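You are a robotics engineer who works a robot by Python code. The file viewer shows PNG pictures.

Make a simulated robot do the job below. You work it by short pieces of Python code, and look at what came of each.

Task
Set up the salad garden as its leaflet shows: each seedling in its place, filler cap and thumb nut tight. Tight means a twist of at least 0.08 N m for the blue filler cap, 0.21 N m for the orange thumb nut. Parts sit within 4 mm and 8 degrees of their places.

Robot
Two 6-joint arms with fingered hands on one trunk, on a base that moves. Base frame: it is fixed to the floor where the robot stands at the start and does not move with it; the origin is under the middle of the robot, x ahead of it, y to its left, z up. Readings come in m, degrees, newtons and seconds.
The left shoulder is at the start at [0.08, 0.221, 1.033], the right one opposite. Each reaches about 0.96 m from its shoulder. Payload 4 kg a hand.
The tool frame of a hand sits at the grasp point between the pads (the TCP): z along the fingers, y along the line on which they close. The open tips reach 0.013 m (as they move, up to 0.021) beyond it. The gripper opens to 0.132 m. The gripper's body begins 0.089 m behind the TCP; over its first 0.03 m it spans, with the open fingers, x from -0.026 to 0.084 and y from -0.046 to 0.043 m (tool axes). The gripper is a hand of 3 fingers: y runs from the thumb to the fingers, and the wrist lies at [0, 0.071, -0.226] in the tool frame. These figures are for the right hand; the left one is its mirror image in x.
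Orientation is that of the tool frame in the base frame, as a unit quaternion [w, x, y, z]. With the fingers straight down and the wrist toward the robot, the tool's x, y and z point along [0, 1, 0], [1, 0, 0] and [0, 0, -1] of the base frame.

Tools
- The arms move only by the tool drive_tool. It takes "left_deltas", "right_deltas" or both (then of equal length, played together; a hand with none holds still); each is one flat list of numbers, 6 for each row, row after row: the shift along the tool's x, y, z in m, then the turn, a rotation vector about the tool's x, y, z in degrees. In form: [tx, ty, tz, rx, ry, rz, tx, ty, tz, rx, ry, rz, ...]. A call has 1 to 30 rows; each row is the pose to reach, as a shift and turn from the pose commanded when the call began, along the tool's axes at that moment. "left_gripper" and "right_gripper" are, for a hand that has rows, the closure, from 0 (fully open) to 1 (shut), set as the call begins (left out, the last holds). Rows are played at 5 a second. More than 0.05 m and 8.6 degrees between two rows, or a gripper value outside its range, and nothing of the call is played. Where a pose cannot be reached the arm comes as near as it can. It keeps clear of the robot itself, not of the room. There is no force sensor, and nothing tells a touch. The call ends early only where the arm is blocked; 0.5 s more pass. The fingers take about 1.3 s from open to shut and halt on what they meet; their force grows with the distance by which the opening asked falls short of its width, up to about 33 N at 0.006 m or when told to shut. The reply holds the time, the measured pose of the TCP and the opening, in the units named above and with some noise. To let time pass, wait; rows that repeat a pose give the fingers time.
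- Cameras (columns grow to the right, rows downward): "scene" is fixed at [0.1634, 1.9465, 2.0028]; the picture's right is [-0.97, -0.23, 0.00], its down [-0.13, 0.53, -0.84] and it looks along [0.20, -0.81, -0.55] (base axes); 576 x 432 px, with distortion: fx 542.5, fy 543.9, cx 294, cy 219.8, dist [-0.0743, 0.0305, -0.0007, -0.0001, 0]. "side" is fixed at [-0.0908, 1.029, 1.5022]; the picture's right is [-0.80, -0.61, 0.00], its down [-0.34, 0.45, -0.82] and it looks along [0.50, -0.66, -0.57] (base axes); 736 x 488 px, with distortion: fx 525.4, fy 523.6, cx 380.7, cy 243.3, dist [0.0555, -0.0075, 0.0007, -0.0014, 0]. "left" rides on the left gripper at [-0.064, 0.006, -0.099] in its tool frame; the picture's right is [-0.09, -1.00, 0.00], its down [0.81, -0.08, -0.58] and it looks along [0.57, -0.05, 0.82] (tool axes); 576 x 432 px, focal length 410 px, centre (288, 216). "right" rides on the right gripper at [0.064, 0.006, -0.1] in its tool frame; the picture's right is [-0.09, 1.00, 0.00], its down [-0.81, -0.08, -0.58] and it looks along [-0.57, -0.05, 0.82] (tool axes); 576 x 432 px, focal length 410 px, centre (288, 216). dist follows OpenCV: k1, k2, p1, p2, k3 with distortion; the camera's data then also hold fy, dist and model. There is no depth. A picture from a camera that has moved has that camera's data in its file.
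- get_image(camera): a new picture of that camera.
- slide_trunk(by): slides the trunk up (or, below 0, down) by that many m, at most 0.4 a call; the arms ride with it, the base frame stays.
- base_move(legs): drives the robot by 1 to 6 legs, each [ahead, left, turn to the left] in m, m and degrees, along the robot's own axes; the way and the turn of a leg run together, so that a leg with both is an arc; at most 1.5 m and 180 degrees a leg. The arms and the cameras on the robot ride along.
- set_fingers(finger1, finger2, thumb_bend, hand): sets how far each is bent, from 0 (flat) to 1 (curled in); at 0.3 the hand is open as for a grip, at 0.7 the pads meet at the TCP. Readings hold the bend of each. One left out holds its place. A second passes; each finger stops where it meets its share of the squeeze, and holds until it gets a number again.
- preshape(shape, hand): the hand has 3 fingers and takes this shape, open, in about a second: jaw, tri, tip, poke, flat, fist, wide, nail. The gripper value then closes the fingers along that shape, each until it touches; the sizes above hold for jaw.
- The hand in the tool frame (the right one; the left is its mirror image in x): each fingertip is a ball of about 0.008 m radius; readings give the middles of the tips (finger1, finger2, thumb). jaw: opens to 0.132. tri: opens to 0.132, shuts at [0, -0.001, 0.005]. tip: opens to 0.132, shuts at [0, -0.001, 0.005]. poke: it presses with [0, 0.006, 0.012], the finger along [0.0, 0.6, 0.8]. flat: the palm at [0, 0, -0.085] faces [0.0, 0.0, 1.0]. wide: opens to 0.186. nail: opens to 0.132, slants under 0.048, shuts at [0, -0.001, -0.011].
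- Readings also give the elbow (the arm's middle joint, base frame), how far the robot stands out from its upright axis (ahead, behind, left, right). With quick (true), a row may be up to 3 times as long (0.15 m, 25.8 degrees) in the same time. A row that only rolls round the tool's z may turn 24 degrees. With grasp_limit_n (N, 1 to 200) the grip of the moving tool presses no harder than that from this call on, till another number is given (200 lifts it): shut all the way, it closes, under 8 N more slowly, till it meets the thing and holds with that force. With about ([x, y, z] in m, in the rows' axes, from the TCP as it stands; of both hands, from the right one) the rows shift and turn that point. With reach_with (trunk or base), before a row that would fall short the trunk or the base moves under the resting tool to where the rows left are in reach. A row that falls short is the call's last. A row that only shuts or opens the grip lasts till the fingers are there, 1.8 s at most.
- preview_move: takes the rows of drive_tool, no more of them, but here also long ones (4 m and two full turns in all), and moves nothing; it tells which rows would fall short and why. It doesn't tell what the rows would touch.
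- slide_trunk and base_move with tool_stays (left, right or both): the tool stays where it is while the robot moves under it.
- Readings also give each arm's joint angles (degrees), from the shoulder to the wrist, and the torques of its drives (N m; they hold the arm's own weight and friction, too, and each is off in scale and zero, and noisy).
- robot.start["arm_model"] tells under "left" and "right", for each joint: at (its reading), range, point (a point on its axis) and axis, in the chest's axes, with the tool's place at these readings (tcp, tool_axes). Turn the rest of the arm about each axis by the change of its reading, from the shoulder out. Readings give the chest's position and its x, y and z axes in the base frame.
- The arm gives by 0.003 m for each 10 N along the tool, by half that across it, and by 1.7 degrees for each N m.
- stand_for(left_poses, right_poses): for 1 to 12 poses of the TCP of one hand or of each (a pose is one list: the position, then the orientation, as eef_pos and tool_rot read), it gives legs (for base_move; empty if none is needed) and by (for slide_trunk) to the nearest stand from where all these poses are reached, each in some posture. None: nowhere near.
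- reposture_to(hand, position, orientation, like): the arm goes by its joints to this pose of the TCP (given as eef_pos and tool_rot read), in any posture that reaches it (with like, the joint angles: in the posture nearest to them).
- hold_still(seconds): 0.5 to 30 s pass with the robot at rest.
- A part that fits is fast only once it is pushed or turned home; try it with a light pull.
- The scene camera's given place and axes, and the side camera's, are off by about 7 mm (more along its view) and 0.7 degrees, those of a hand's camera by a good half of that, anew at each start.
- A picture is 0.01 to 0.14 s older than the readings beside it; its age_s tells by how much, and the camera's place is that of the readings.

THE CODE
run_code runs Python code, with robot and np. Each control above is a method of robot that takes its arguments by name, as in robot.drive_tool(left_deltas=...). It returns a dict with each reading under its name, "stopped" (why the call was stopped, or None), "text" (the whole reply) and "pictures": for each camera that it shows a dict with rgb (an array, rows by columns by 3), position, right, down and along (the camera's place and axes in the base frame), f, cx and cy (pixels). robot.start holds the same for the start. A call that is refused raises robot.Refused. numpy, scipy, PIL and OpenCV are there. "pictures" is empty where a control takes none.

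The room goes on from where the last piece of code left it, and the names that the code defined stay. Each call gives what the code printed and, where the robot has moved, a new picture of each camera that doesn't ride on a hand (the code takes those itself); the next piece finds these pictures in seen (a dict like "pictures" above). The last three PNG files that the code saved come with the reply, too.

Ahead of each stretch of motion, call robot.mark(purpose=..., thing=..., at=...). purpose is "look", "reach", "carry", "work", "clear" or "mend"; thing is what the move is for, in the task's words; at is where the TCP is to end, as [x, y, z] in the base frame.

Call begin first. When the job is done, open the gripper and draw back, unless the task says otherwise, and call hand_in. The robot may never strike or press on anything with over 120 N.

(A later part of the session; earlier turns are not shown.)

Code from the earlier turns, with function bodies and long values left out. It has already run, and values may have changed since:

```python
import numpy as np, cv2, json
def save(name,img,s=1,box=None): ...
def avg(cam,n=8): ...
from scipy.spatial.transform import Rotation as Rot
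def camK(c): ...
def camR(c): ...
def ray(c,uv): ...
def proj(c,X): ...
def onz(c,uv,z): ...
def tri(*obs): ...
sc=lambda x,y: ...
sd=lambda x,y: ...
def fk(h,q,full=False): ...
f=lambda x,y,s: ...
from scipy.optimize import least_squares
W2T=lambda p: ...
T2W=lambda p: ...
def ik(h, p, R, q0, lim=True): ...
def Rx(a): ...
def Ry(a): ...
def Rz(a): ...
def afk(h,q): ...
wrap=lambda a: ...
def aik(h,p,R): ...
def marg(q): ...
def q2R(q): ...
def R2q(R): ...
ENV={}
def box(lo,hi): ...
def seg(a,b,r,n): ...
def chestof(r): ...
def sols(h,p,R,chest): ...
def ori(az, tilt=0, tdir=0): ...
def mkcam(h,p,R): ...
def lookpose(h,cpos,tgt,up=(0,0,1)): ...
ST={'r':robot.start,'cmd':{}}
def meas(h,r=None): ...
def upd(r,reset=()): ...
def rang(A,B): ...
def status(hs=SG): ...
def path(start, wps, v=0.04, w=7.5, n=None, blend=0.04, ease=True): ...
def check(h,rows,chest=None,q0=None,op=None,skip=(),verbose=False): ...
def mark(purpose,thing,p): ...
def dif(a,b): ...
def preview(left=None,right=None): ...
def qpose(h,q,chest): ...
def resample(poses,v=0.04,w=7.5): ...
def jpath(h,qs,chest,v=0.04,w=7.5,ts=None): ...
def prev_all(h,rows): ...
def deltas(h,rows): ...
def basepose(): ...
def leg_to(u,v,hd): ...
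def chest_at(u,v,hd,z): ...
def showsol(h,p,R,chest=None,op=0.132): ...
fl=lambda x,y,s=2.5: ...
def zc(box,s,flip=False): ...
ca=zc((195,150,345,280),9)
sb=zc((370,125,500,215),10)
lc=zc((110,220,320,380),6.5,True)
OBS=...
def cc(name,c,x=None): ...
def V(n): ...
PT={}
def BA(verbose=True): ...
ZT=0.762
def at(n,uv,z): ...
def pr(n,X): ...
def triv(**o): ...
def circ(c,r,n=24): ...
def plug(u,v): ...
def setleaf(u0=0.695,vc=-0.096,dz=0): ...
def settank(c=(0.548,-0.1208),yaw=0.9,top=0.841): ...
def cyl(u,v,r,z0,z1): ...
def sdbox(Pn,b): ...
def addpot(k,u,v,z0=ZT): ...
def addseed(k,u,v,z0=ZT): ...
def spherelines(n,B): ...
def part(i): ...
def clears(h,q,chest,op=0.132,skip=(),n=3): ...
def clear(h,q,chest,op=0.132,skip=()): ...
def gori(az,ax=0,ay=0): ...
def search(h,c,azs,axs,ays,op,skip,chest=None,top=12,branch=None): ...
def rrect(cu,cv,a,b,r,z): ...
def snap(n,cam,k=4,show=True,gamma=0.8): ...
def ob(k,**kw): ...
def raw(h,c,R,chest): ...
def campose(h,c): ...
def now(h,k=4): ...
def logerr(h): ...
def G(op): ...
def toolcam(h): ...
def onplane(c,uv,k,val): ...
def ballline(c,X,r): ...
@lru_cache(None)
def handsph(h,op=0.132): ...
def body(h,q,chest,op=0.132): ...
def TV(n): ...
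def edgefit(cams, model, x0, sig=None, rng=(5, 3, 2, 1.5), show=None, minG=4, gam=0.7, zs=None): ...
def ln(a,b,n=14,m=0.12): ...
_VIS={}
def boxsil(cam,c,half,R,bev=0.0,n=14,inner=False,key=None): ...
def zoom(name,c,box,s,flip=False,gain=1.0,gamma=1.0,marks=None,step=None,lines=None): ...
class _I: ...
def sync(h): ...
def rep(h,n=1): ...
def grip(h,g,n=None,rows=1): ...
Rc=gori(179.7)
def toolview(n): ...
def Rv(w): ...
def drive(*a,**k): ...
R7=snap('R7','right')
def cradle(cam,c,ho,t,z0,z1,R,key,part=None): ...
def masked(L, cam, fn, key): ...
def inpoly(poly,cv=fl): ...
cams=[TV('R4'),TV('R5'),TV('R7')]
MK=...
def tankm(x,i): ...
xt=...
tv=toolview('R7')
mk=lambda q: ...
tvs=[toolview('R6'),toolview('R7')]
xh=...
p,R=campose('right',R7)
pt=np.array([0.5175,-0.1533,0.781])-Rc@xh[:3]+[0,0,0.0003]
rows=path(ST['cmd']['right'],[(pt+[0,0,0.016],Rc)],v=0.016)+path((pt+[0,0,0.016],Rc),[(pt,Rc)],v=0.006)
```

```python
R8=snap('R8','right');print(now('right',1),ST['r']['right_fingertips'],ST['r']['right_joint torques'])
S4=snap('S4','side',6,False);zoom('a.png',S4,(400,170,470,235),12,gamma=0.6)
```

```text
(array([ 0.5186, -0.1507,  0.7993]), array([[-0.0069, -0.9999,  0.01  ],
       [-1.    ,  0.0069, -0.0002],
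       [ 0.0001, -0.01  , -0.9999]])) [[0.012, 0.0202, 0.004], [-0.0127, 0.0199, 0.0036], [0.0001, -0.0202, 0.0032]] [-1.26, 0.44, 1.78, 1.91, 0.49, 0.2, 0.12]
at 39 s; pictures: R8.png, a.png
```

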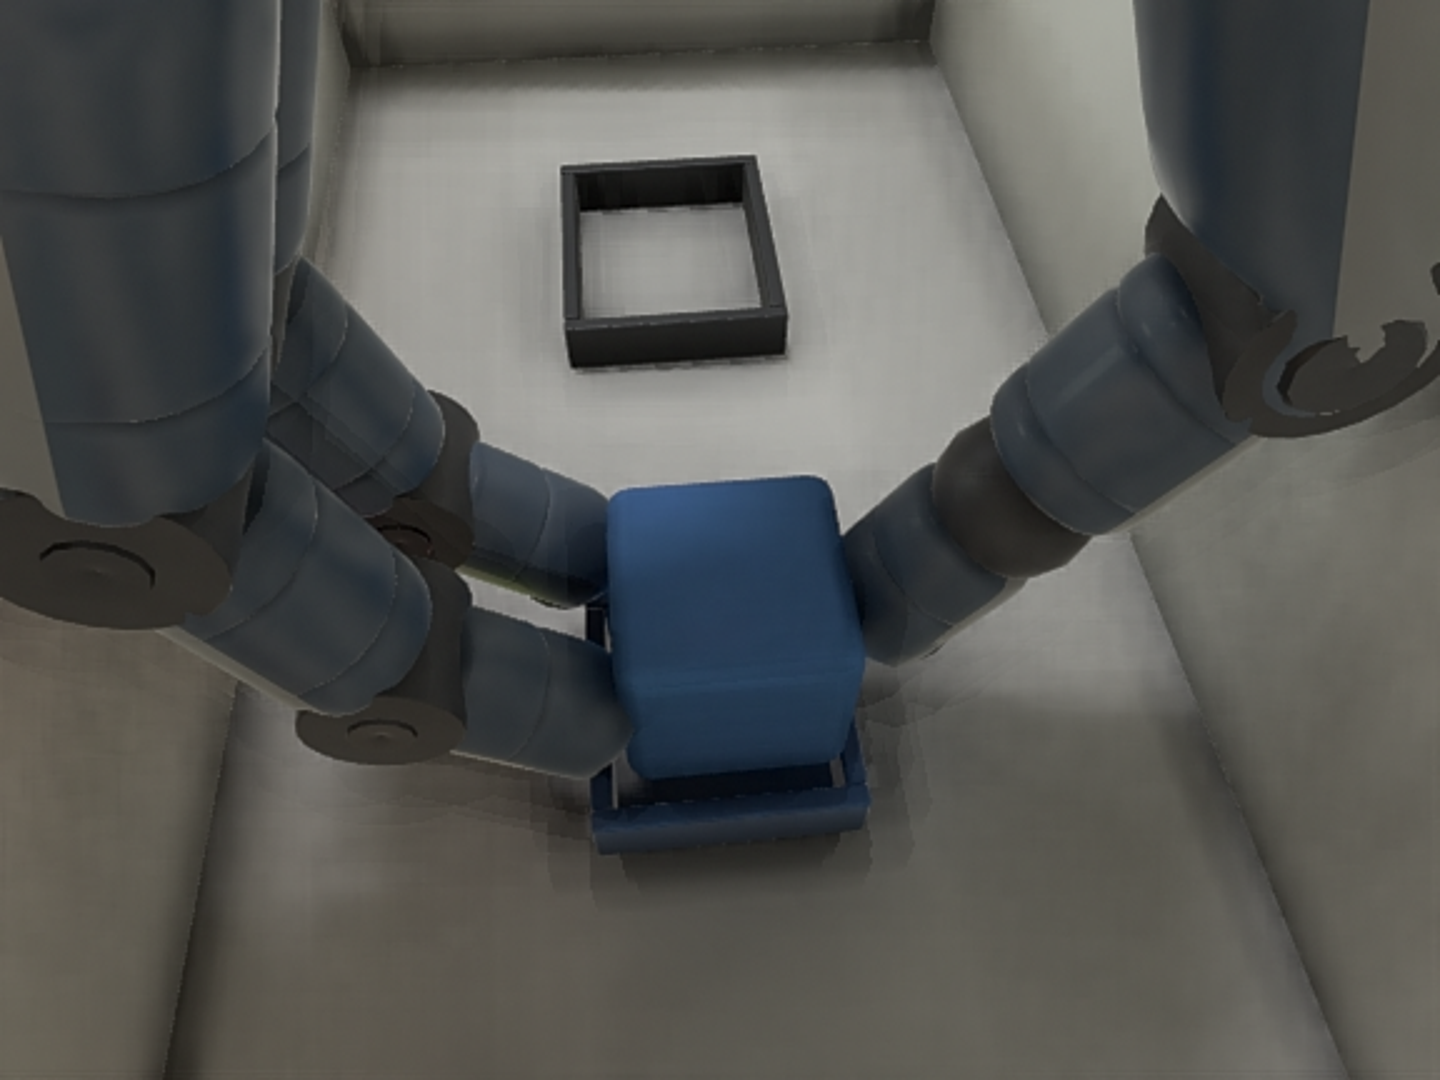

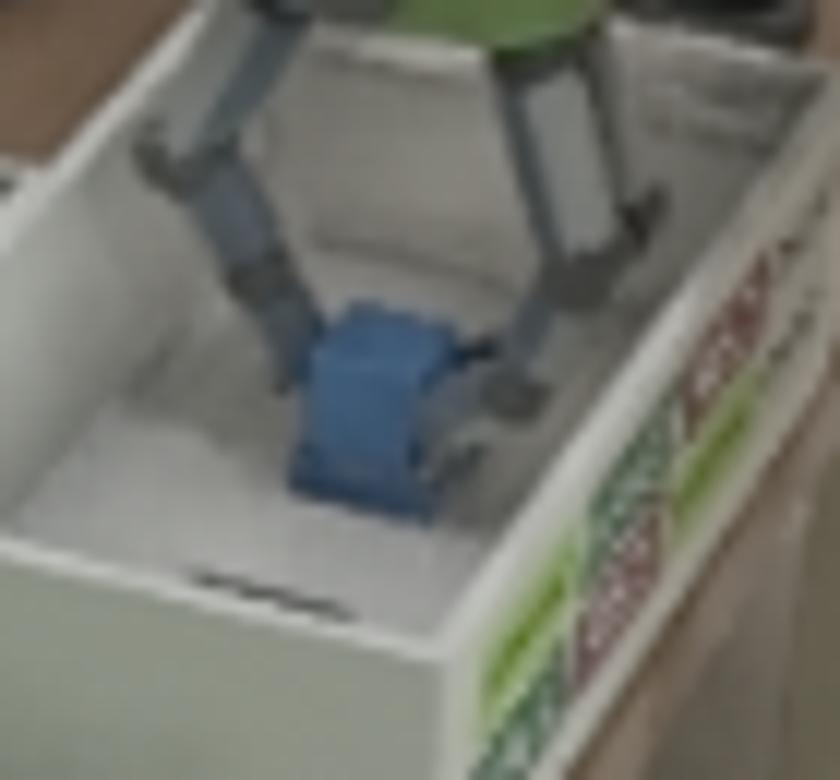

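```python
_VIS.clear();tv=toolview('R8');c8=TV('R8');D=xt[9:]
xh8=edgefit([tv],lambda x,i:masked(boxsil(tv,x[:3],[0.01365]*3,Rv(x[3:6]),0.002,key='hb'),tv,mk,'hbm'),[0.0004,-0.0003,0.0092,2,0,0],sig=[1,1,0.002,2,1.5,3],rng=(3,2,1.5,1.2),show='b.png')
m8=inpoly([(540,460),(880,460),(880,720),(835,775),(620,790),(540,780)])
def tank1(cam,x,mask,key):
    R=Rz(x[2]);c=np.array([x[0],x[1],0]);d=D
    L=cradle(cam,c,[d[0],d[0]],d[1],d[2]+x[3],d[3]+x[3],R,(key,'b'))+cradle(cam,c+R@[d[4],d[5],0],[d[6],d[7]],d[1],d[2]+x[3],d[3]+x[3],R,(key,'k'))
    return masked(L,cam,mask,(key,'m'))
x8=edgefit([c8],lambda x,i:tank1(c8,x,m8,'8'),[0.5175,-0.153,-0.4,0],rng=(4,2,1.5,1.2),show='a.png')
p,R=campose('right',R8);print('tcp',p,'block centre',p+R@xh8[:3],'rot',np.degrees(Rot.from_matrix(R@Rv(xh8[3:6])@gori(179.65).T).as_rotvec()))
c7=TV('R7');x7=edgefit([c7],lambda x,i:tank1(c7,x,MK[2],'7'),[0.5175,-0.153,-0.4,0],rng=(2,1.5,1.2))
c5=TV('R5');x5=edgefit([c5],lambda x,i:tank1(c5,x,MK[1],'5'),[0.5175,-0.153,-0.4,0],rng=(2,1.5,1.2))
```

```text
fit n 49 / 50 med px 0.18 p85 0.31 x [ 0.0011  0.0001  0.0074 -0.5713 -1.0441  0.074 ]
fit n 174 / 179 med px 0.24 p85 0.47 x [ 0.5172 -0.1525 -0.3939 -0.0007]
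tcp [ 0.5186 -0.1507  0.7993] block centre [ 0.5185 -0.1517  0.7918] rot [ 1.0388 -0.0111 -0.1132]
fit n 169 / 174 med px 0.16 p85 0.44 x [ 0.5175 -0.1533 -0.4379 -0.    ]
fit n 211 / 217 med px 0.21 p85 0.38 x [ 0.5175 -0.1537 -0.2554  0.0001]
at 39 s; pictures: b.png, a.png
```

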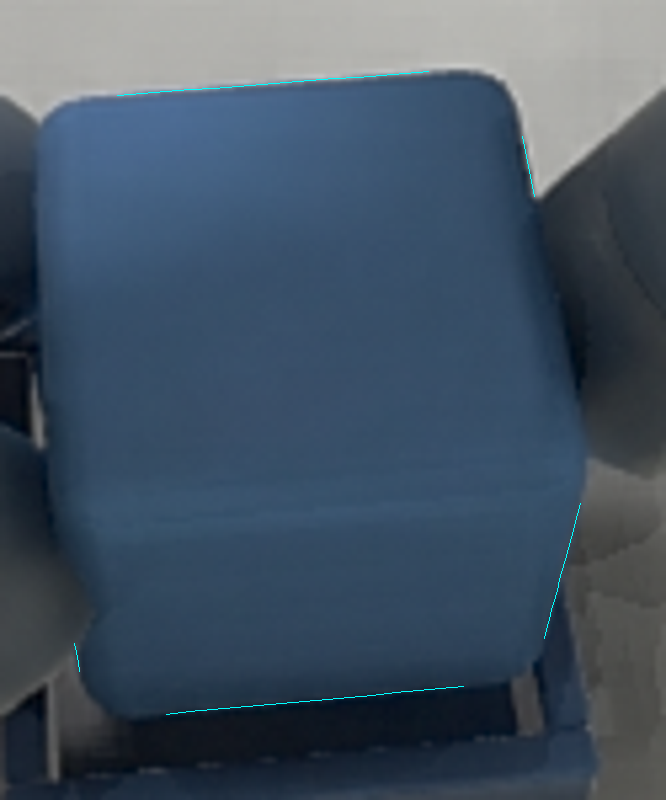

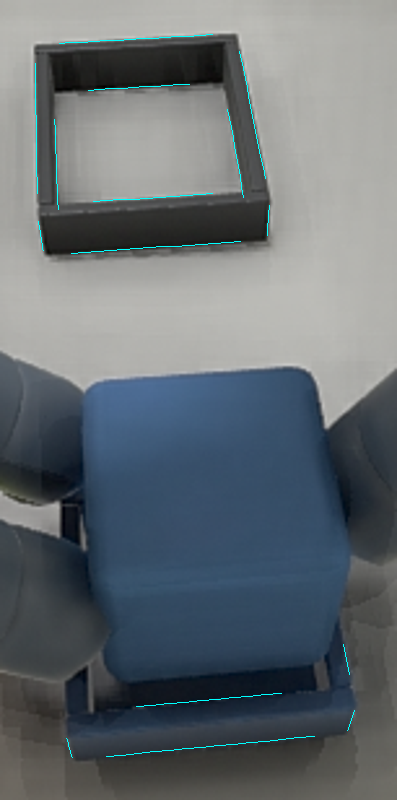

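```python
pc=ST['cmd']['right'][0]
mark('mend','blue block',pt)
p1=pc+[-0.0008,-0.0010,0.0078]
drive(right=[(pc+[0,0,0.0065],Rc),(p1,Rc)]);logerr('right')
R9=snap('R9','right',show=False);_VIS.clear();tv=toolview('R9');c9=TV('R9')
xh9=edgefit([tv],lambda x,i:masked(boxsil(tv,x[:3],[0.01365]*3,Rv(x[3:6]),0.002,key='hb'),tv,mk,'hbm'),xh8,sig=[1,1,0.002,2,1.5,3],rng=(3,2,1.5,1.2))
x9=edgefit([c9],lambda x,i:tank1(c9,x,m8,'8'),[0.5175,-0.153,-0.4,0],rng=(4,2,1.5,1.2))
p,R=campose('right',R9);print('tcp',p,'block centre',p+R@xh9[:3],'rot',np.degrees(Rot.from_matrix(R@Rv(xh9[3:6])@gori(179.65).T).as_rotvec()))
zoom('a.png',R9,(200,70,380,260),5,flip=True,gamma=0.6)
```

```text
right err read [-0.6 -0.8 -1.8] cam [-0.3  0.6 -1. ] fk [-2.4  0.1  0.5]
fit n 47 / 49 med px 0.18 p85 0.31 x [ 0.0015  0.0009  0.0078  1.2917 -2.301   0.3693]
fit n 166 / 173 med px 0.21 p85 0.46 x [ 0.517  -0.1527 -0.3294 -0.0005]
tcp [ 0.5169 -0.153   0.8003] block centre [ 0.5161 -0.1546  0.7925] rot [ 2.1568 -1.5579 -0.3538]
at 40 s; pictures: scene, side, a.png
```

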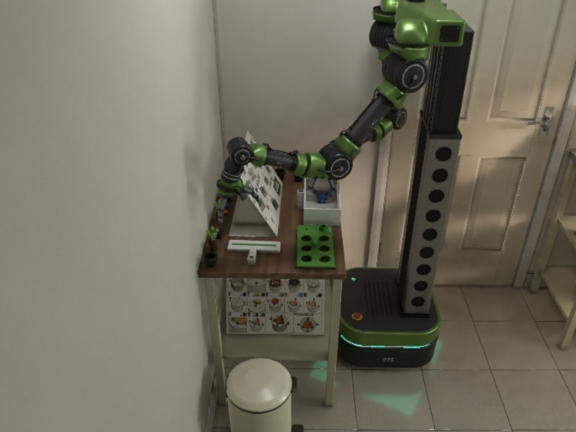

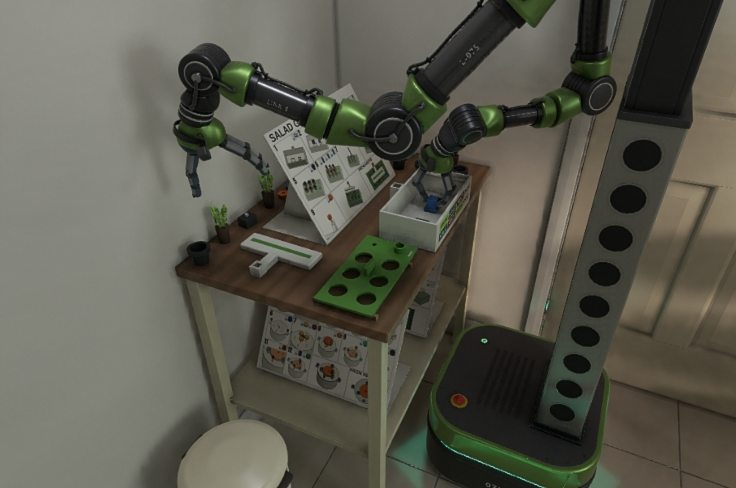

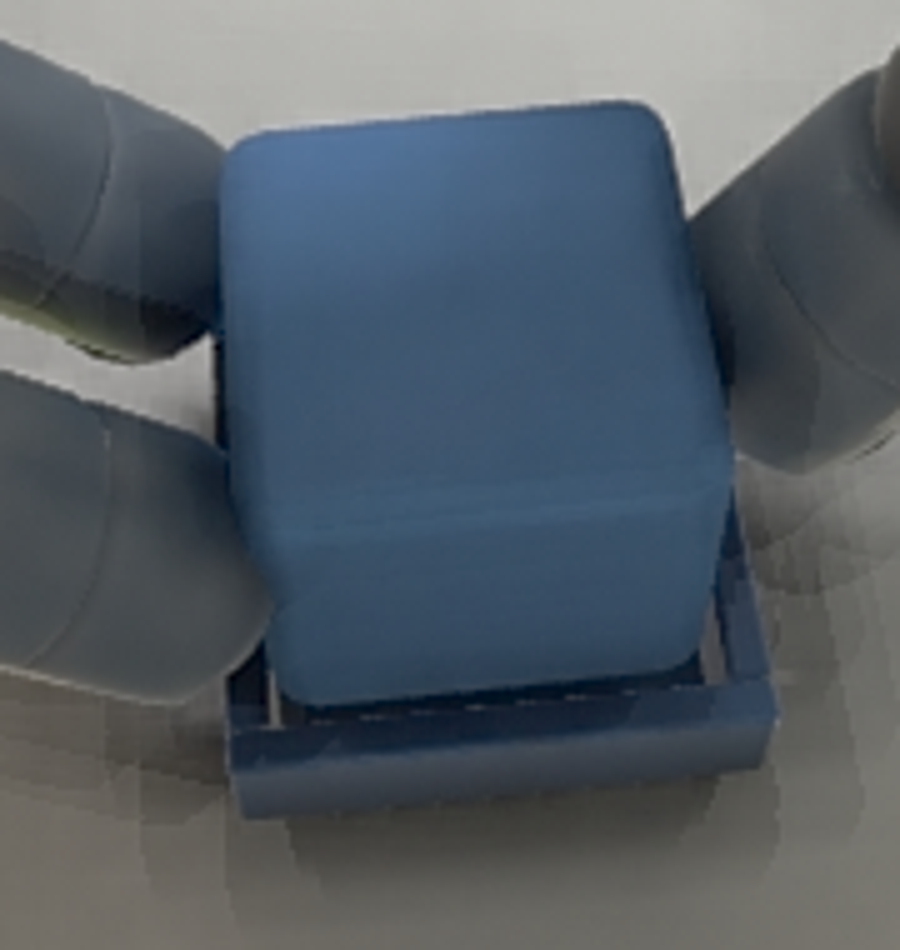

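```python
p2=p1+[0.0003,0.0010,0]
mark('carry','blue block',p2-[0,0,0.011])
drive(right=[(p2,Rc),(p2,Rc),(p2-[0,0,0.003],Rc),(p2-[0,0,0.0055],Rc)]);logerr('right')
R9=snap('R9','right',show=False);print(ST['r']['right_opening'])
zoom('a.png',R9,(200,70,380,260),4,flip=True,gamma=0.6)
```

```text
right err read [0.3 0.4 2.6] cam [-0.1  0.2  2. ] fk [-2.7  0.5  2.8]
0.0271
at 41 s; pictures: scene, side, a.png
```

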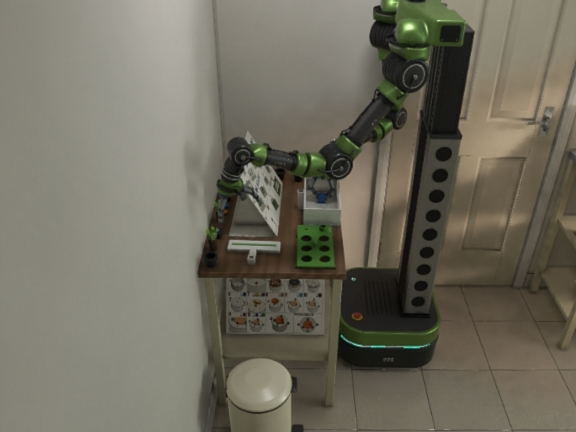

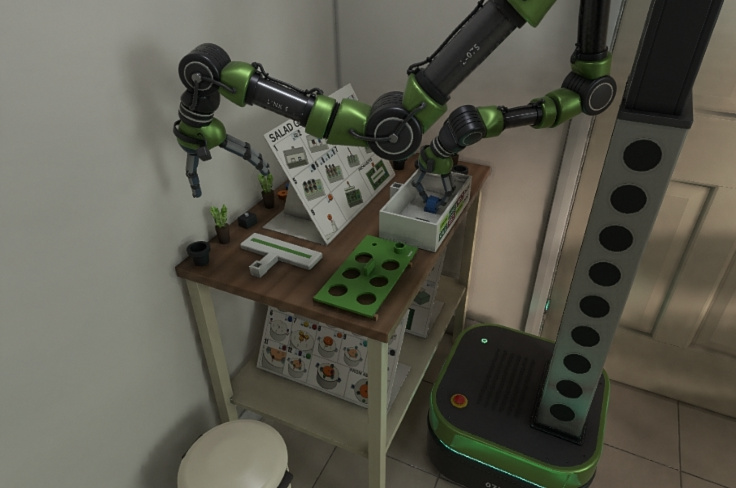

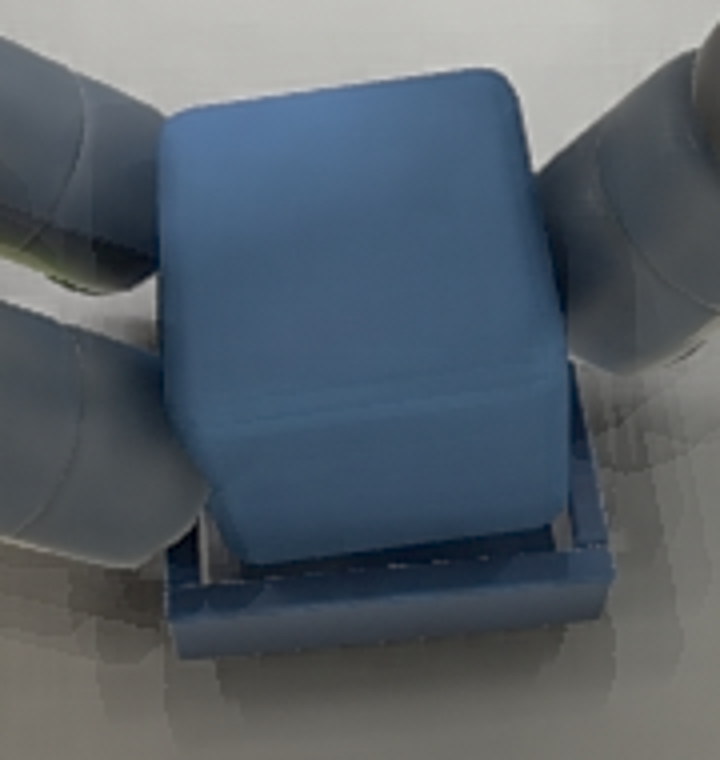

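```python
_VIS.clear();tv=toolview('R9');c9=TV('R9')
mk2=lambda q:inpoly([(540,535),(625,535),(625,600),(540,600)])(q)|inpoly([(540,650),(640,650),(650,735),(560,735)])(q)|inpoly([(810,540),(900,540),(900,650),(830,650)])(q)
xh9=edgefit([tv],lambda x,i:masked(boxsil(tv,x[:3],[0.01365]*3,Rv(x[3:6]),0.002,key='hb'),tv,mk2,'hbm'),[0.0015,0.0003,0.007,9,-2,0],sig=[1,1,0.002,10,3,3],rng=(4,3,2,1.5,1.2),show='b.png')
x9=edgefit([c9],lambda x,i:tank1(c9,x,m8,'8'),[0.5175,-0.153,-0.4,0],rng=(4,2,1.5,1.2))
p,R=campose('right',R9);Rk=R@Rv(xh9[3:6]);print('tcp',p,'block centre',p+R@xh9[:3],'rot',np.degrees(Rot.from_matrix(Rk@gori(179.65).T).as_rotvec()))
for sx in(1,-1):
    for sy in(1,-1):print(((p+R@xh9[:3]+Rk@(0.01365*np.array([sx,sy,1]))-[x9[0],x9[1],0.7775+x9[3]])*1000).round(1))
```

```text
fit n 54 / 60 med px 0.22 p85 0.5 x [  0.005    0.0004   0.0014  10.2507 -11.0872   2.1393]
fit n 160 / 166 med px 0.23 p85 0.48 x [ 0.5165 -0.1533 -0.4294 -0.0006]
tcp [ 0.5174 -0.1525  0.7978] block centre [ 0.517  -0.1575  0.7964] rot [ 10.9715 -10.8957  -2.0892]
[-10.7 -14.3   1.2]
[ 16.1 -15.9   6.2]
[-10.   12.5   6.5]
[16.8 10.9 11.5]
at 41 s; pictures: b.png
```

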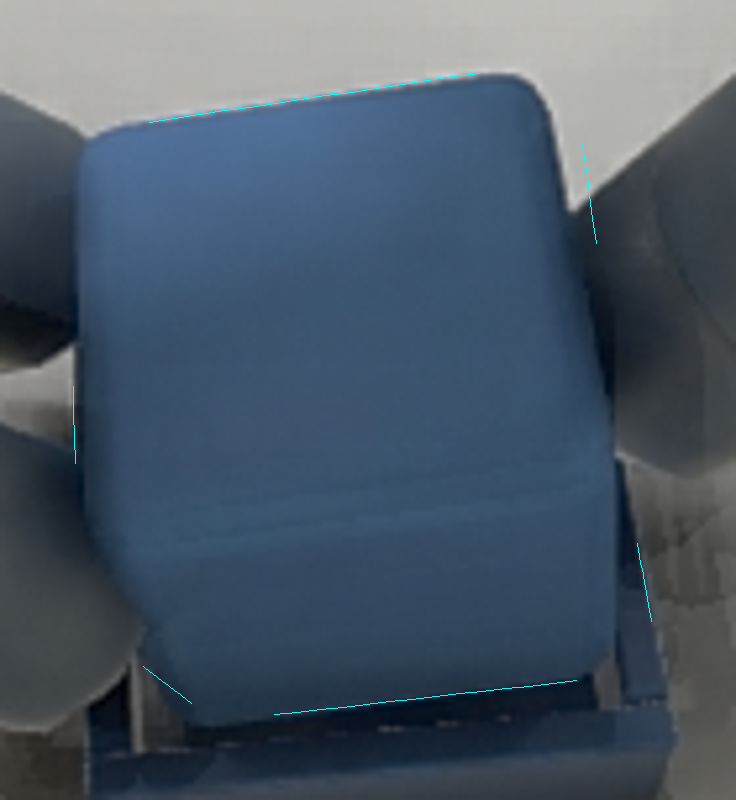

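```python
zz=zc((200,70,380,260),4,True)
PTS=np.array([zz(*p) for p in[(230,99),(330,85),(450,70),(527,130),(535,170),(552,270),(567,400),(567,480),(300,556),(400,543),(510,529),(225,528),(190,468),(163,200),(160,320),(163,380)]])
def silfit(cam,model,PTS,x0,sig):
    x0=np.array(x0,float)
    def res(x):
        Q=[proj(cam,l) for l in model(x)];o=[]
        for p in PTS:
            best=None
            for q in Q:
                d=np.linalg.norm(q-p,axis=1);j=min(d.argmin(),len(q)-2);t=q[j+1]-q[j];t/=np.linalg.norm(t)
                if best is None or d.min()<best[0]:best=(d.min(),t[0]*(p-q[j])[1]-t[1]*(p-q[j])[0])
            o.append(abs(best[1])/0.5)
        return np.r_[o,(x-x0)/sig]
    s=least_squares(res,x0,x_scale=sig);print('rms px',(s.fun[:len(PTS)]*0.5).round(1),s.x);return s.x
xh9=silfit(tv,lambda x:boxsil(tv,x[:3],[0.01365]*3,Rv(x[3:6]),0.002,n=30),PTS,[0.0015,0.0003,0.007,9,-2,0],np.array([0.005,0.005,0.002,10,5,5]))
Rk=R@Rv(xh9[3:6]);print('block centre',p+R@xh9[:3],'rot',np.degrees(Rot.from_matrix(Rk@gori(179.65).T).as_rotvec()))
for sx in(1,-1):
    for sy in(1,-1):print(((p+R@xh9[:3]+Rk@(0.01365*np.array([sx,sy,1]))-[x9[0],x9[1],0.7775+x9[3]])*1000).round(1))
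```

```text
rms px [0.1 0.1 0.1 0.2 0.2 0.5 0.1 0.7 0.4 0.1 0.2 0.7 0.1 0.2 0.8 0.1] [ 0.001   0.001   0.0074  6.5982 -1.6584  1.4699]
block centre [ 0.5165 -0.1534  0.7904] rot [ 1.5606 -7.1863 -1.4692]
[-12.3 -13.   -2.1]
[ 14.8 -13.9   1.3]
[-11.4  14.3  -1.3]
[15.6 13.4  2.1]
at 41 s; pictures: none, as the robot has not moved
```

```python
pc=ST['cmd']['right'][0]
piv=np.array([0.0,0,-0.021])
Rn=Ry(3)@Rc; pn=pc+piv-Ry(3)@piv+[-0.0019,-0.0002,0]
mark('mend','blue block',pn)
drive(right=[(pc+[-0.0005,0,0.0015],Rc),(pn+[0,0,0.0015],Rn),(pn,Rn),(pn-[0,0,0.002],Rn)]);logerr('right')
R9=snap('R9','right',show=False);print(ST['r']['right_opening'])
zoom('a.png',R9,(200,70,380,260),4,flip=True,gamma=0.6)
```

```text
right err read [-0.8  0.3 -0.4] cam [ 1.  -1.2 -1.7] fk [-3.1  0.2 -1.1]
0.0256
at 43 s; pictures: scene, side, a.png
```

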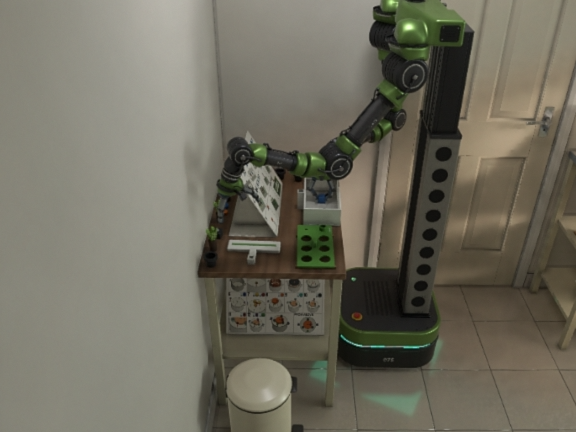

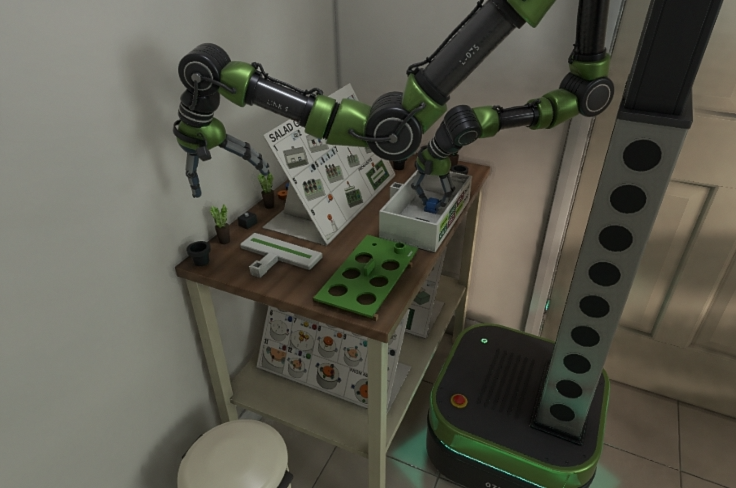

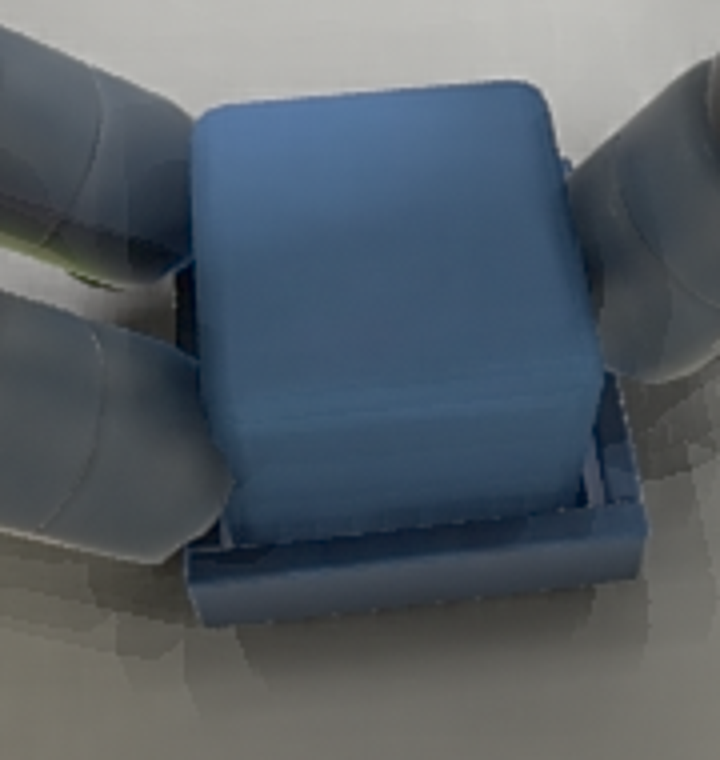

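```python
pc=ST['cmd']['right'][0]
mark('carry','blue block',pc)
Rn2=Ry(1.5)@Rc
drive(right=[(pc+[0.0002,0,-0.0018],Rn2),(pc+[0.0002,0,-0.003],Rn2)]);logerr('right')
mark('clear','blue block',[0.53,-0.2,0.91])
grip('right',G(0.042))
rows=path(ST['cmd']['right'],[([0.517,-0.153,0.875],Rc),([0.54,-0.225,0.915],gori(170))],v=0.033,blend=0.025);check('right',rows,skip=('block',))
drive(right=rows);logerr('right')
R10=snap('R10','right')
```

```text
right err read [-1.2 -0.5 -0. ] cam [ 0.9 -0.7  0.1] fk [-3.4  0.5  0.2]
opening 0.042 tips [[0.0116, 0.028, 0.0051], [-0.0113, 0.0293, 0.0047], [0.0003, -0.0295, 0.005]]
right rows 7 clear (0.011, 'tankB', 'finger', 0) joint margin 18.0 max step 5.0 end q [ -32.  -20.    0.  129.  -26.  -77. -140.]
right err read [-2.2  0.9 -1.5] cam [-0.4 -0.8 -0.6] fk [-3.8  0.8  0.1]
at 46 s; pictures: scene, side, R10.png
```

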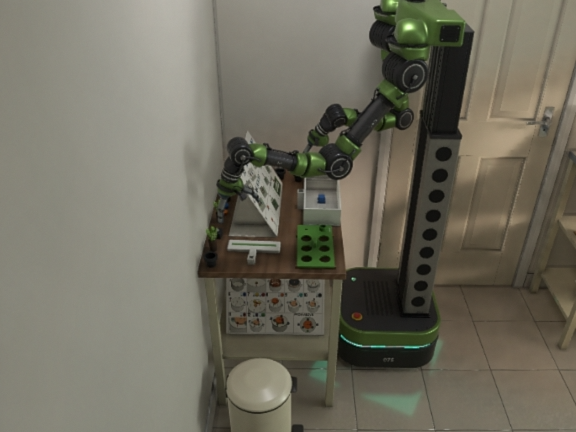

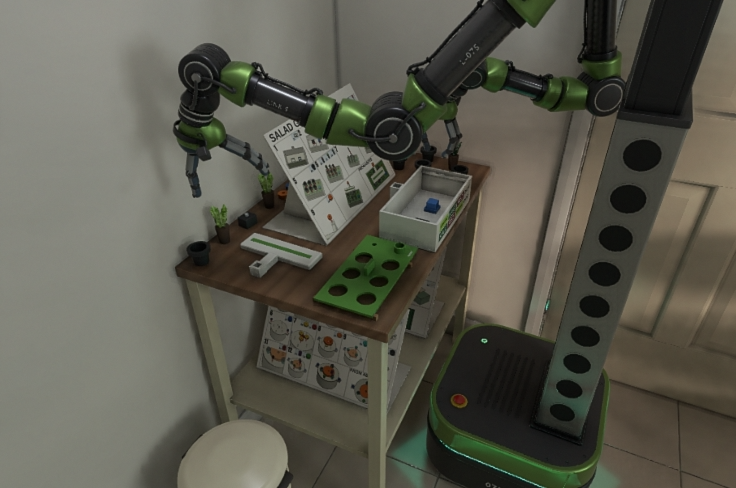

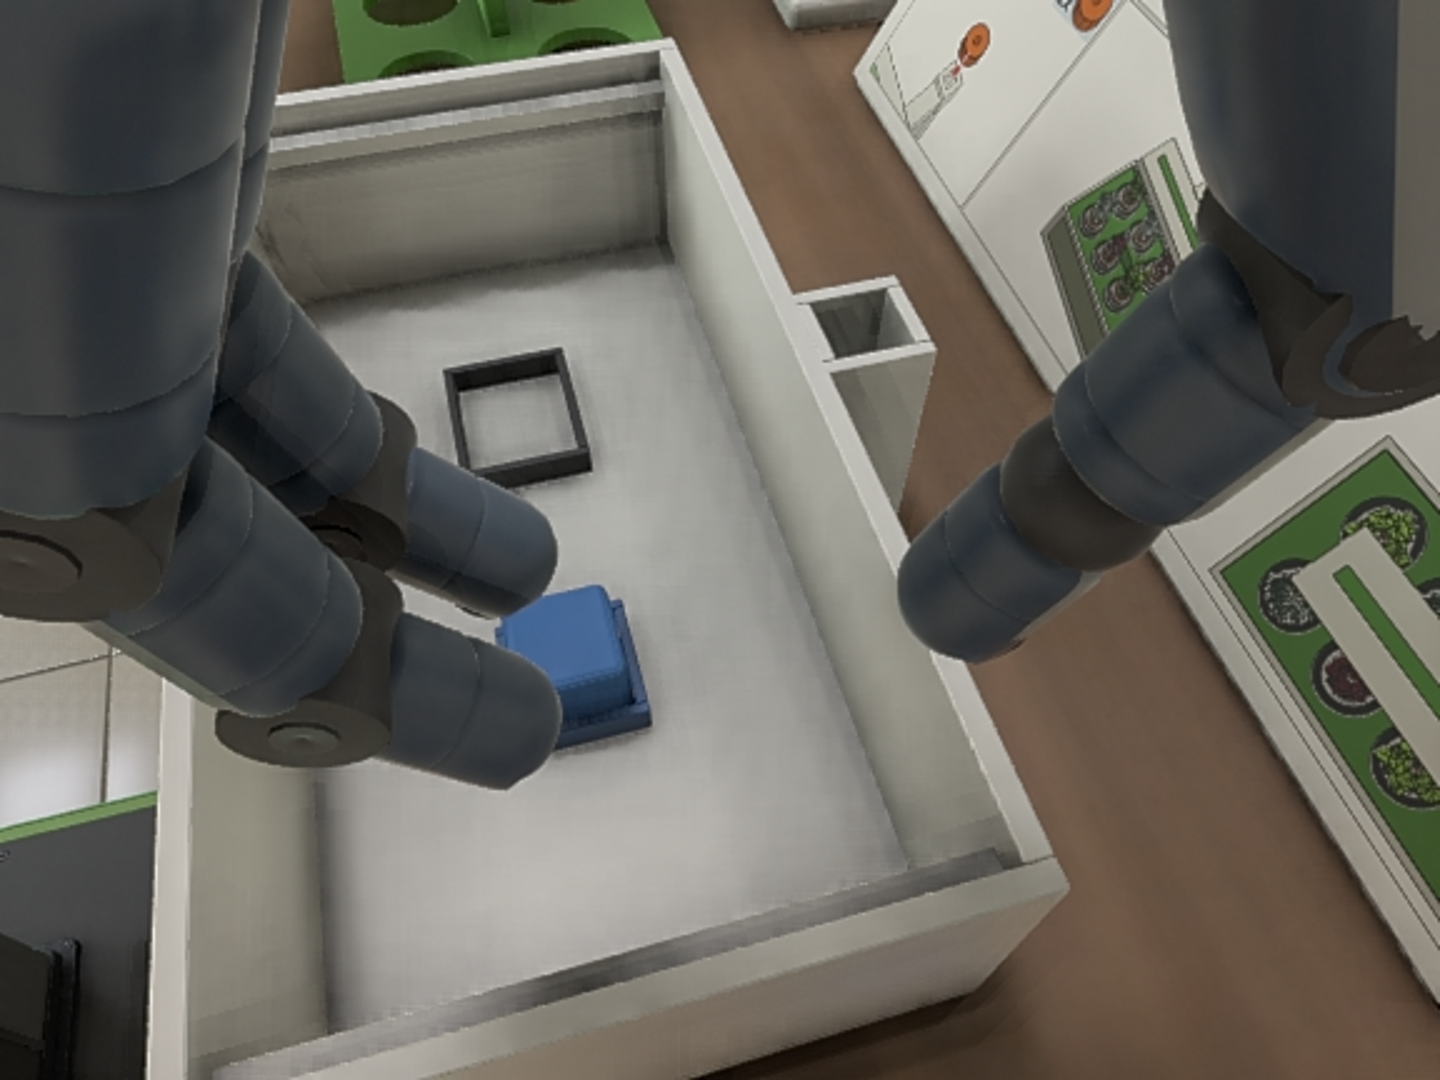

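```python
del ENV['block'];setleaf(0.695,-0.098)
ch=chestof(ST['r'])
print(showsol('left',np.array([0.8045,-0.098,0.9585]),gori(180,-30),op=0.01))
e=meas('left')[0]-ST['cmd']['left'][0];print(e,now('left',1)[0]-ST['cmd']['left'][0])
pP=np.array([0.846,-0.098,1.045]);RP=gori(180,-18)
rows=path(ST['cmd']['left'],[([0.82,0.19,1.07],gori(202,-5)),([0.835,0.0,1.075],gori(187,-10)),(pP,RP)],v=0.04)
check('left',rows,op=0.10,verbose=True);print(preview(left=rows))
```

```text
[([-19, 42, 0, 56, -3, -88, -161], (-0.0, 'leaf', 'finger'))]
[-0.001  -0.0007 -0.0012] [-0.0007  0.0013 -0.    ]
0 [0.8187 0.2604 1.0061] [  19.   32.    0.   82.    0.  -89. -162.] (0.09, 'back', 'finger')
1 [0.8192 0.2334 1.0307] [  15.   31.    0.   89.   -3.  -91. -164.] (0.087, 'back', 'finger')
2 [0.8199 0.2056 1.0534] [  10.   30.    0.   95.   -6.  -92. -167.] (0.086, 'back', 'finger')
3 [0.8215 0.1739 1.0672] [   6.   30.    0.   97.   -8.  -93. -168.] (0.081, 'leaf', 'finger')
4 [0.8241 0.1382 1.0714] [   2.   30.    0.   97.   -9.  -94. -168.] (0.058, 'leaf', 'finger')
5 [0.827  0.1012 1.0723] [  -1.   31.    0.   96.   -9.  -95. -167.] (0.043, 'leaf', 'finger')
6 [0.8299 0.0641 1.0733] [  -5.   32.    0.   94.   -9.  -96. -166.] (0.045, 'leaf', 'finger')
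7 [0.8329 0.0271 1.0737] [  -9.   34.    0.   92.   -9.  -96. -165.] (0.047, 'leaf', 'finger')
8 [ 0.8363 -0.0093  1.07  ] [ -12.   36.    0.   87.   -9.  -95. -165.] (0.046, 'leaf', 'finger')
9 [ 0.84   -0.045   1.0612] [ -15.   38.    0.   81.   -8.  -94. -164.] (0.044, 'leaf', 'finger')
10 [ 0.844  -0.0803  1.0504] [ -18.   42.    0.   73.   -8.  -92. -163.] (0.043, 'leaf', 'finger')
11 [ 0.846 -0.098  1.045] [ -19.   43.    0.   69.   -7.  -91. -162.] (0.043, 'back', 'palm')
left rows 12 clear (0.043, 'leaf', 'finger', 5) joint margin 4.2 max step 7.9 end q [ -19.   43.    0.   69.   -7.  -91. -162.]
[]
at 46 s; pictures: scene, side
```

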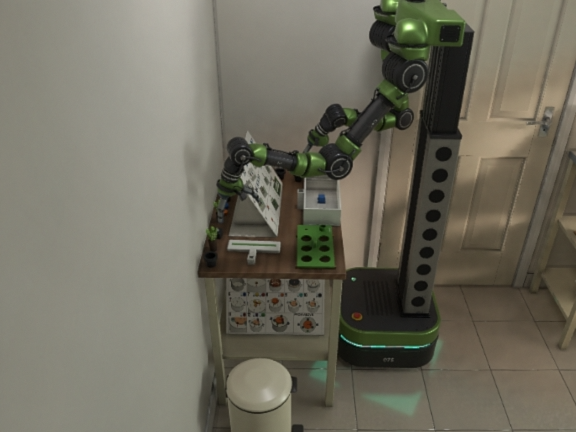

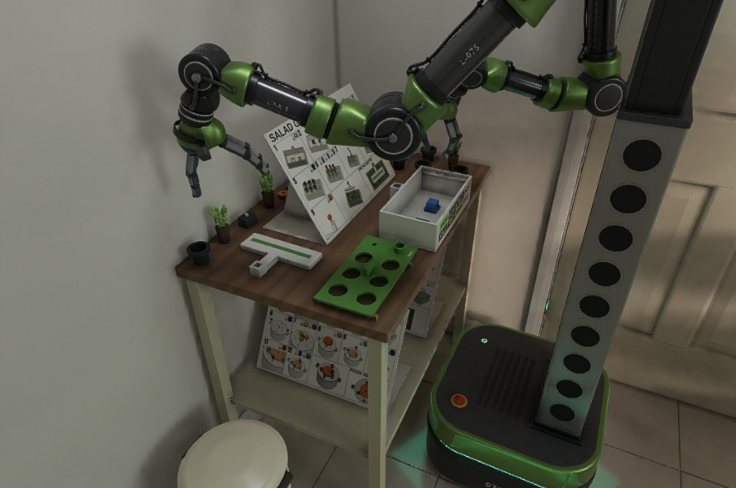

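```python
mark('reach','leaflet',[0.8045,-0.098,0.9585])
drive(left=rows,lg=G(0.07));logerr('left');print(ST['r']['left_joint torques'],ST['r']['left_fingertips'])
L2=snap('L2','left')
```

```text
left err read [-1.3 -4.6 -1.5] cam [-1.3 -3.5 -2.9] fk [-3.8 -4.  -1. ]
[-0.08, 21.77, -0.11, 7.78, -0.01, 0.27, 0.02] [[-0.0122, 0.0431, 0.0053], [0.0121, 0.0436, 0.005], [-0.0004, -0.0438, 0.0032]]
at 49 s; pictures: scene, side, L2.png
```

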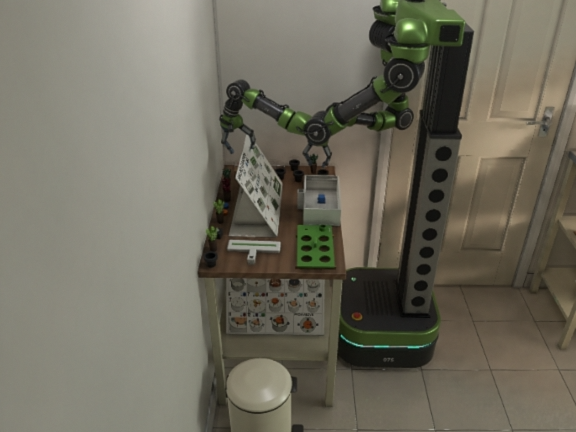

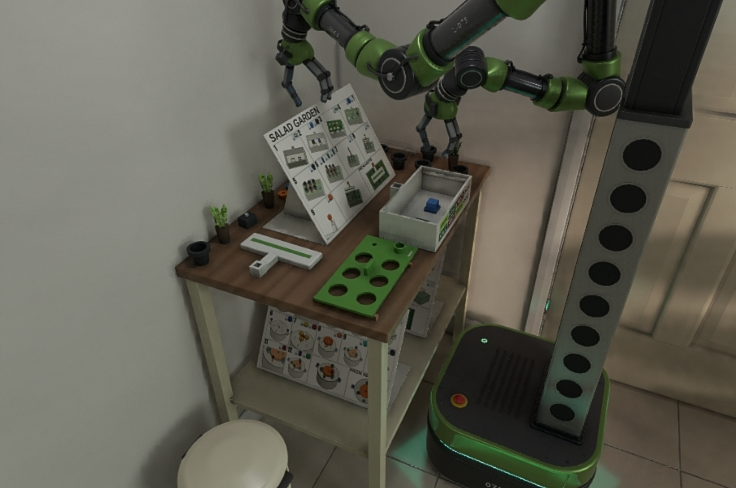

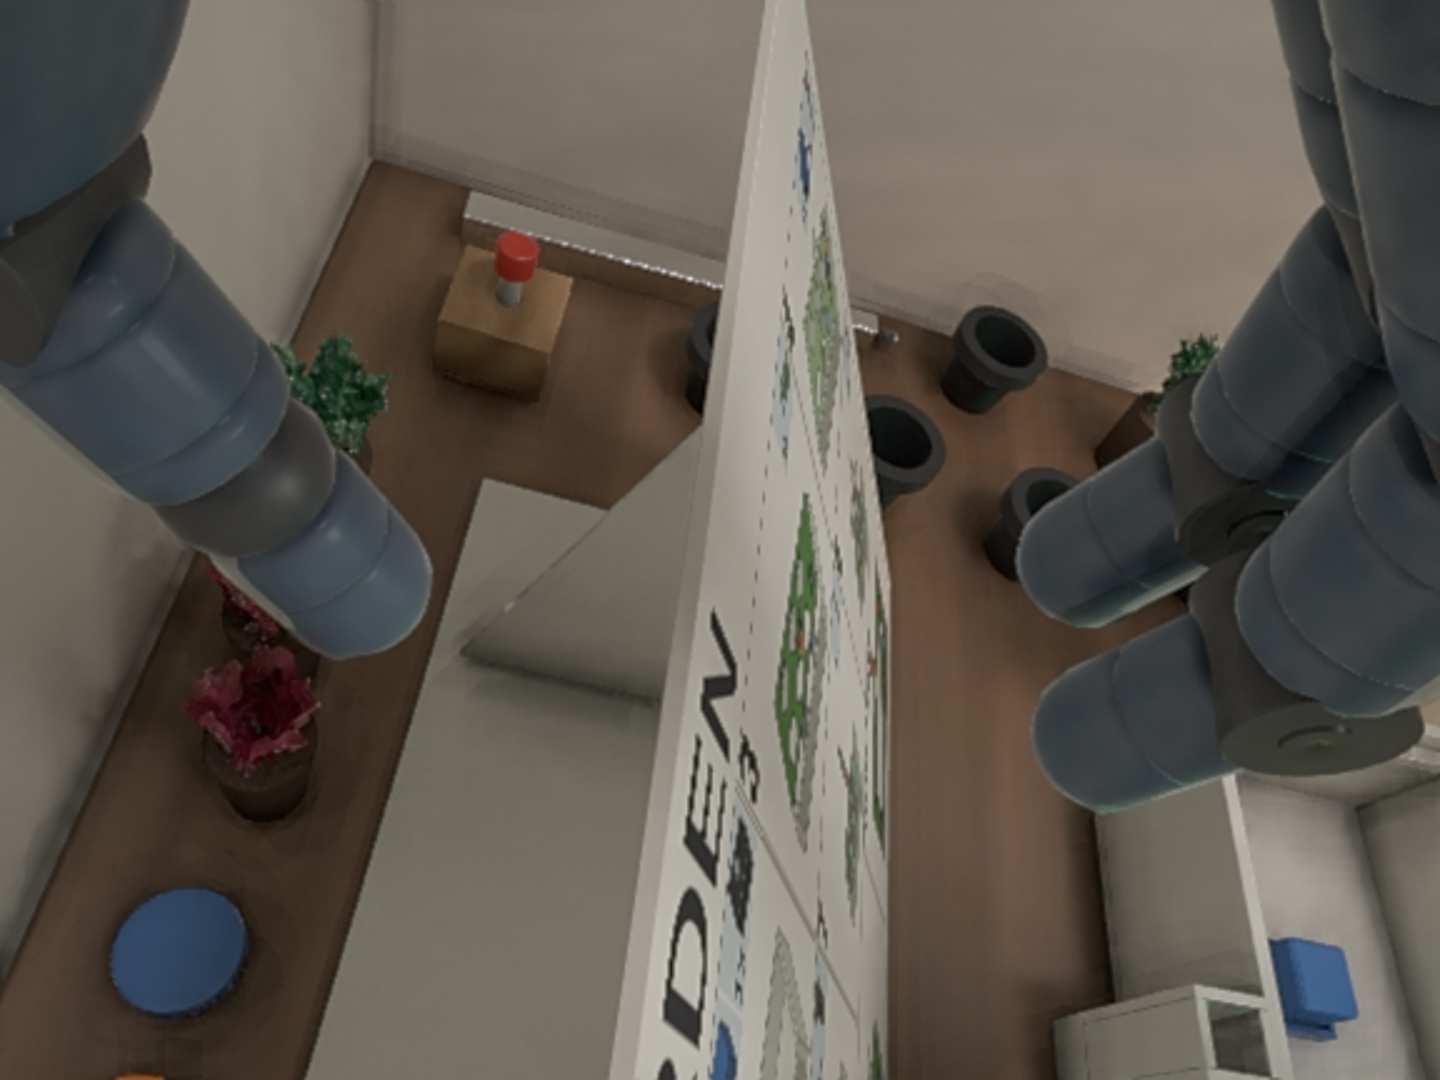

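```python
ob('tabBR',L2=fl(372,160));ob('plateBR',L2=fl(484,479),L1=lc(1130,540));ob('cap',L2=fl(178,947),L1=lc(578,652))
ob('gaugetop',L2=fl(517,241),R3=fl(1038,542));ob('potD',L2=fl(1002,339),S0=sb(590,232),C0=ca(897,104))
ob('holdBL',L2=fl(437,319),R3=fl(970,557),L1=lc(1163,308));ob('holdFL',L2=fl(552,350),R3=fl(962,622));ob('holdFR',L2=fl(572,276),R3=fl(1082,636))
ob('mastBR',L2=fl(470,192),R3=fl(1168,603));ob('gusR',L2=fl(461,652),L1=lc(1028,668))
ob('p9nut',R10=fl(976,42));ob('leafBL',R10=fl(855,72))
ob('n_sockBL',R10=fl(894,276));ob('n_sockBR',R10=fl(935,349),L2=fl(1198,985))
ob('n_tankBR',R10=fl(1069,886),R5=fl(927,329),L2=fl(1228,765));del OBS['n_tankBR']['L2']
ob('n_tankBL',R10=fl(672,37))
BA(False)
for k in('tabBR','plateBR','cap','gaugetop','potD','holdBL','holdFL','holdFR','mastBR','gusR','n_sockBR','n_tankBR','leafTL','leafTR','leafBL','leafBR','nut','pumptop','potA'):print(k,PT[k])
c=TV('L2')
for p in[(779,0),(700,560),(636,1075),(768,0),(682,560),(611,1075)]:print(onplane(c,fl(*p),2,1.0257))
print('red1',at('L2',fl(258,748),0.806),at('L2',fl(268,790),ZT),'kale1',at('L2',fl(330,455),0.806))
```

```text
scene [-1.   0.4 10.9] [-0.13 -0.39 -0.52] +- [4.1 3.9 6.3] [0.1  0.11 0.17]
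side [-0.3  1.9 -3. ] [ 0.05  0.23 -0.43] +- [3.2 3.2 3.5] [0.13 0.13 0.15]
left [0.2 1.  3.4] [-0.23  0.14  0.28] +- [1.6 1.4 1.7] [0.14 0.16 0.16]
right [ 0.6  2.2 -2.9] [ 0.11 -0.03  0.38] +- [1.3 1.4 1.2] [0.13 0.13 0.1 ]
C0 rms 0.35 []
S0 rms 0.48 []
R1 rms 0.4 []
R2 rms 0.31 []
R3 rms 0.59 [('holdFL', 1.6)]
L1 rms 2.29 [('tabBR', 8.2)]
R4 rms 0.36 []
R5 rms 0.0 []
R10 rms 0.22 []
L2 rms 1.02 [('holdFL', 2.9)]
tabBR [ 0.9829 -0.4914  0.7599]
plateBR [ 0.8842 -0.3072  0.7647]
cap [ 0.9333 -0.1027  0.7732]
gaugetop [ 0.8952 -0.385   0.8285]
potD [ 0.6433 -0.4551  0.8024]
holdBL [ 0.9207 -0.3621  0.7955]
holdFL [ 0.8691 -0.3573  0.7968]
holdFR [ 0.8697 -0.4092  0.7981]
mastBR [ 0.9286 -0.4649  0.7816]
gusR [ 0.8746 -0.2241  0.7646]
n_sockBR [ 0.62   -0.1276  0.8423]
n_tankBR [ 0.5922 -0.2531  0.8424]
leafTL [0.8447 0.1117 1.0251]
leafTR [ 0.8438 -0.3083  1.0256]
leafBL [0.6961 0.1112 0.7666]
leafBR [ 0.6941 -0.3074  0.7666]
nut [ 0.9276 -0.0474  0.7773]
pumptop [0.9325 0.1094 0.791 ]
potA [0.9294 0.2934 0.8027]
[ 0.8418 -0.2624  1.0257]
[ 0.8438 -0.1162  1.0257]
[ 0.8438 -0.0547  1.0257]
[ 0.8442 -0.2608  1.0257]
[ 0.8463 -0.1155  1.0257]
[ 0.8463 -0.0544  1.0257]
red1 [ 0.9259 -0.1565  0.806 ] [ 0.9255 -0.1582  0.762 ] kale1 [ 0.9385 -0.2706  0.806 ]
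at 49 s; pictures: none, as the robot has not moved
```

```python
del OBS['tabBR']['L1'];del OBS['holdFL'];BA(False)
ENV['back']=(np.array([1.077,0,1]),np.array([0.1,2,2]),Rz(0.75))
sync('left')
RG=gori(180,-29.9);pG=np.array([0.8083,-0.098,0.9613]);dS=np.array([0.4987,0,0.8668])
rows=path(ST['cmd']['left'],[(pG+0.045*dS,gori(180,-27)),(pG,RG)],v=0.025,blend=0.02);check('left',rows,op=0.07)
drive(left=rows,lg=G(0.05));logerr('left')
grip('left',1.0,200);print(ST['r']['left_joint torques']);logerr('left')
S5=snap('S5','side',4,False);L3=snap('L3','left')
```

```text
scene [-0.6  0.2 10.5] [-0.14 -0.4  -0.52] +- [4.1 3.9 6.2] [0.1  0.1  0.17]
side [-0.2  1.8 -3.2] [ 0.05  0.24 -0.43] +- [3.2 3.2 3.5] [0.13 0.13 0.15]
left [0.1 1.5 3.3] [-0.18  0.12  0.26] +- [1.6 1.4 1.7] [0.14 0.16 0.16]
right [ 0.9  2.  -3.1] [ 0.08 -0.03  0.36] +- [1.3 1.4 1.2] [0.13 0.13 0.1 ]
C0 rms 0.33 []
S0 rms 0.48 []
R1 rms 0.4 []
R2 rms 0.29 []
R3 rms 0.45 []
L1 rms 0.35 []
R4 rms 0.36 []
R5 rms 0.01 []
R10 rms 0.17 []
L2 rms 0.57 [('gaugetop', 1.6)]
left rows 5 clear (0.011, 'leaf', 'palm', 4) joint margin 9.9 max step 5.5 end q [ -19.   43.    0.   56.   -3.  -88. -162.]
left err read [-1.3  0.4  1.9] cam [1.1 0.7 1. ] fk [-3.9  0.4  1.9]
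opening 0.0 tips [[-0.0117, 0.0074, 0.0055], [0.0118, 0.0067, 0.0059], [0.0003, -0.0055, 0.004]]
[0.11, 22.77, -0.08, 9.0, 0.04, -0.14, -0.01]
left err read [-1.5 -0.5  0.6] cam [-0.7  2.5  0.8] fk [-3.6  0.6  1.7]
at 53 s; pictures: scene, side, L3.png
```

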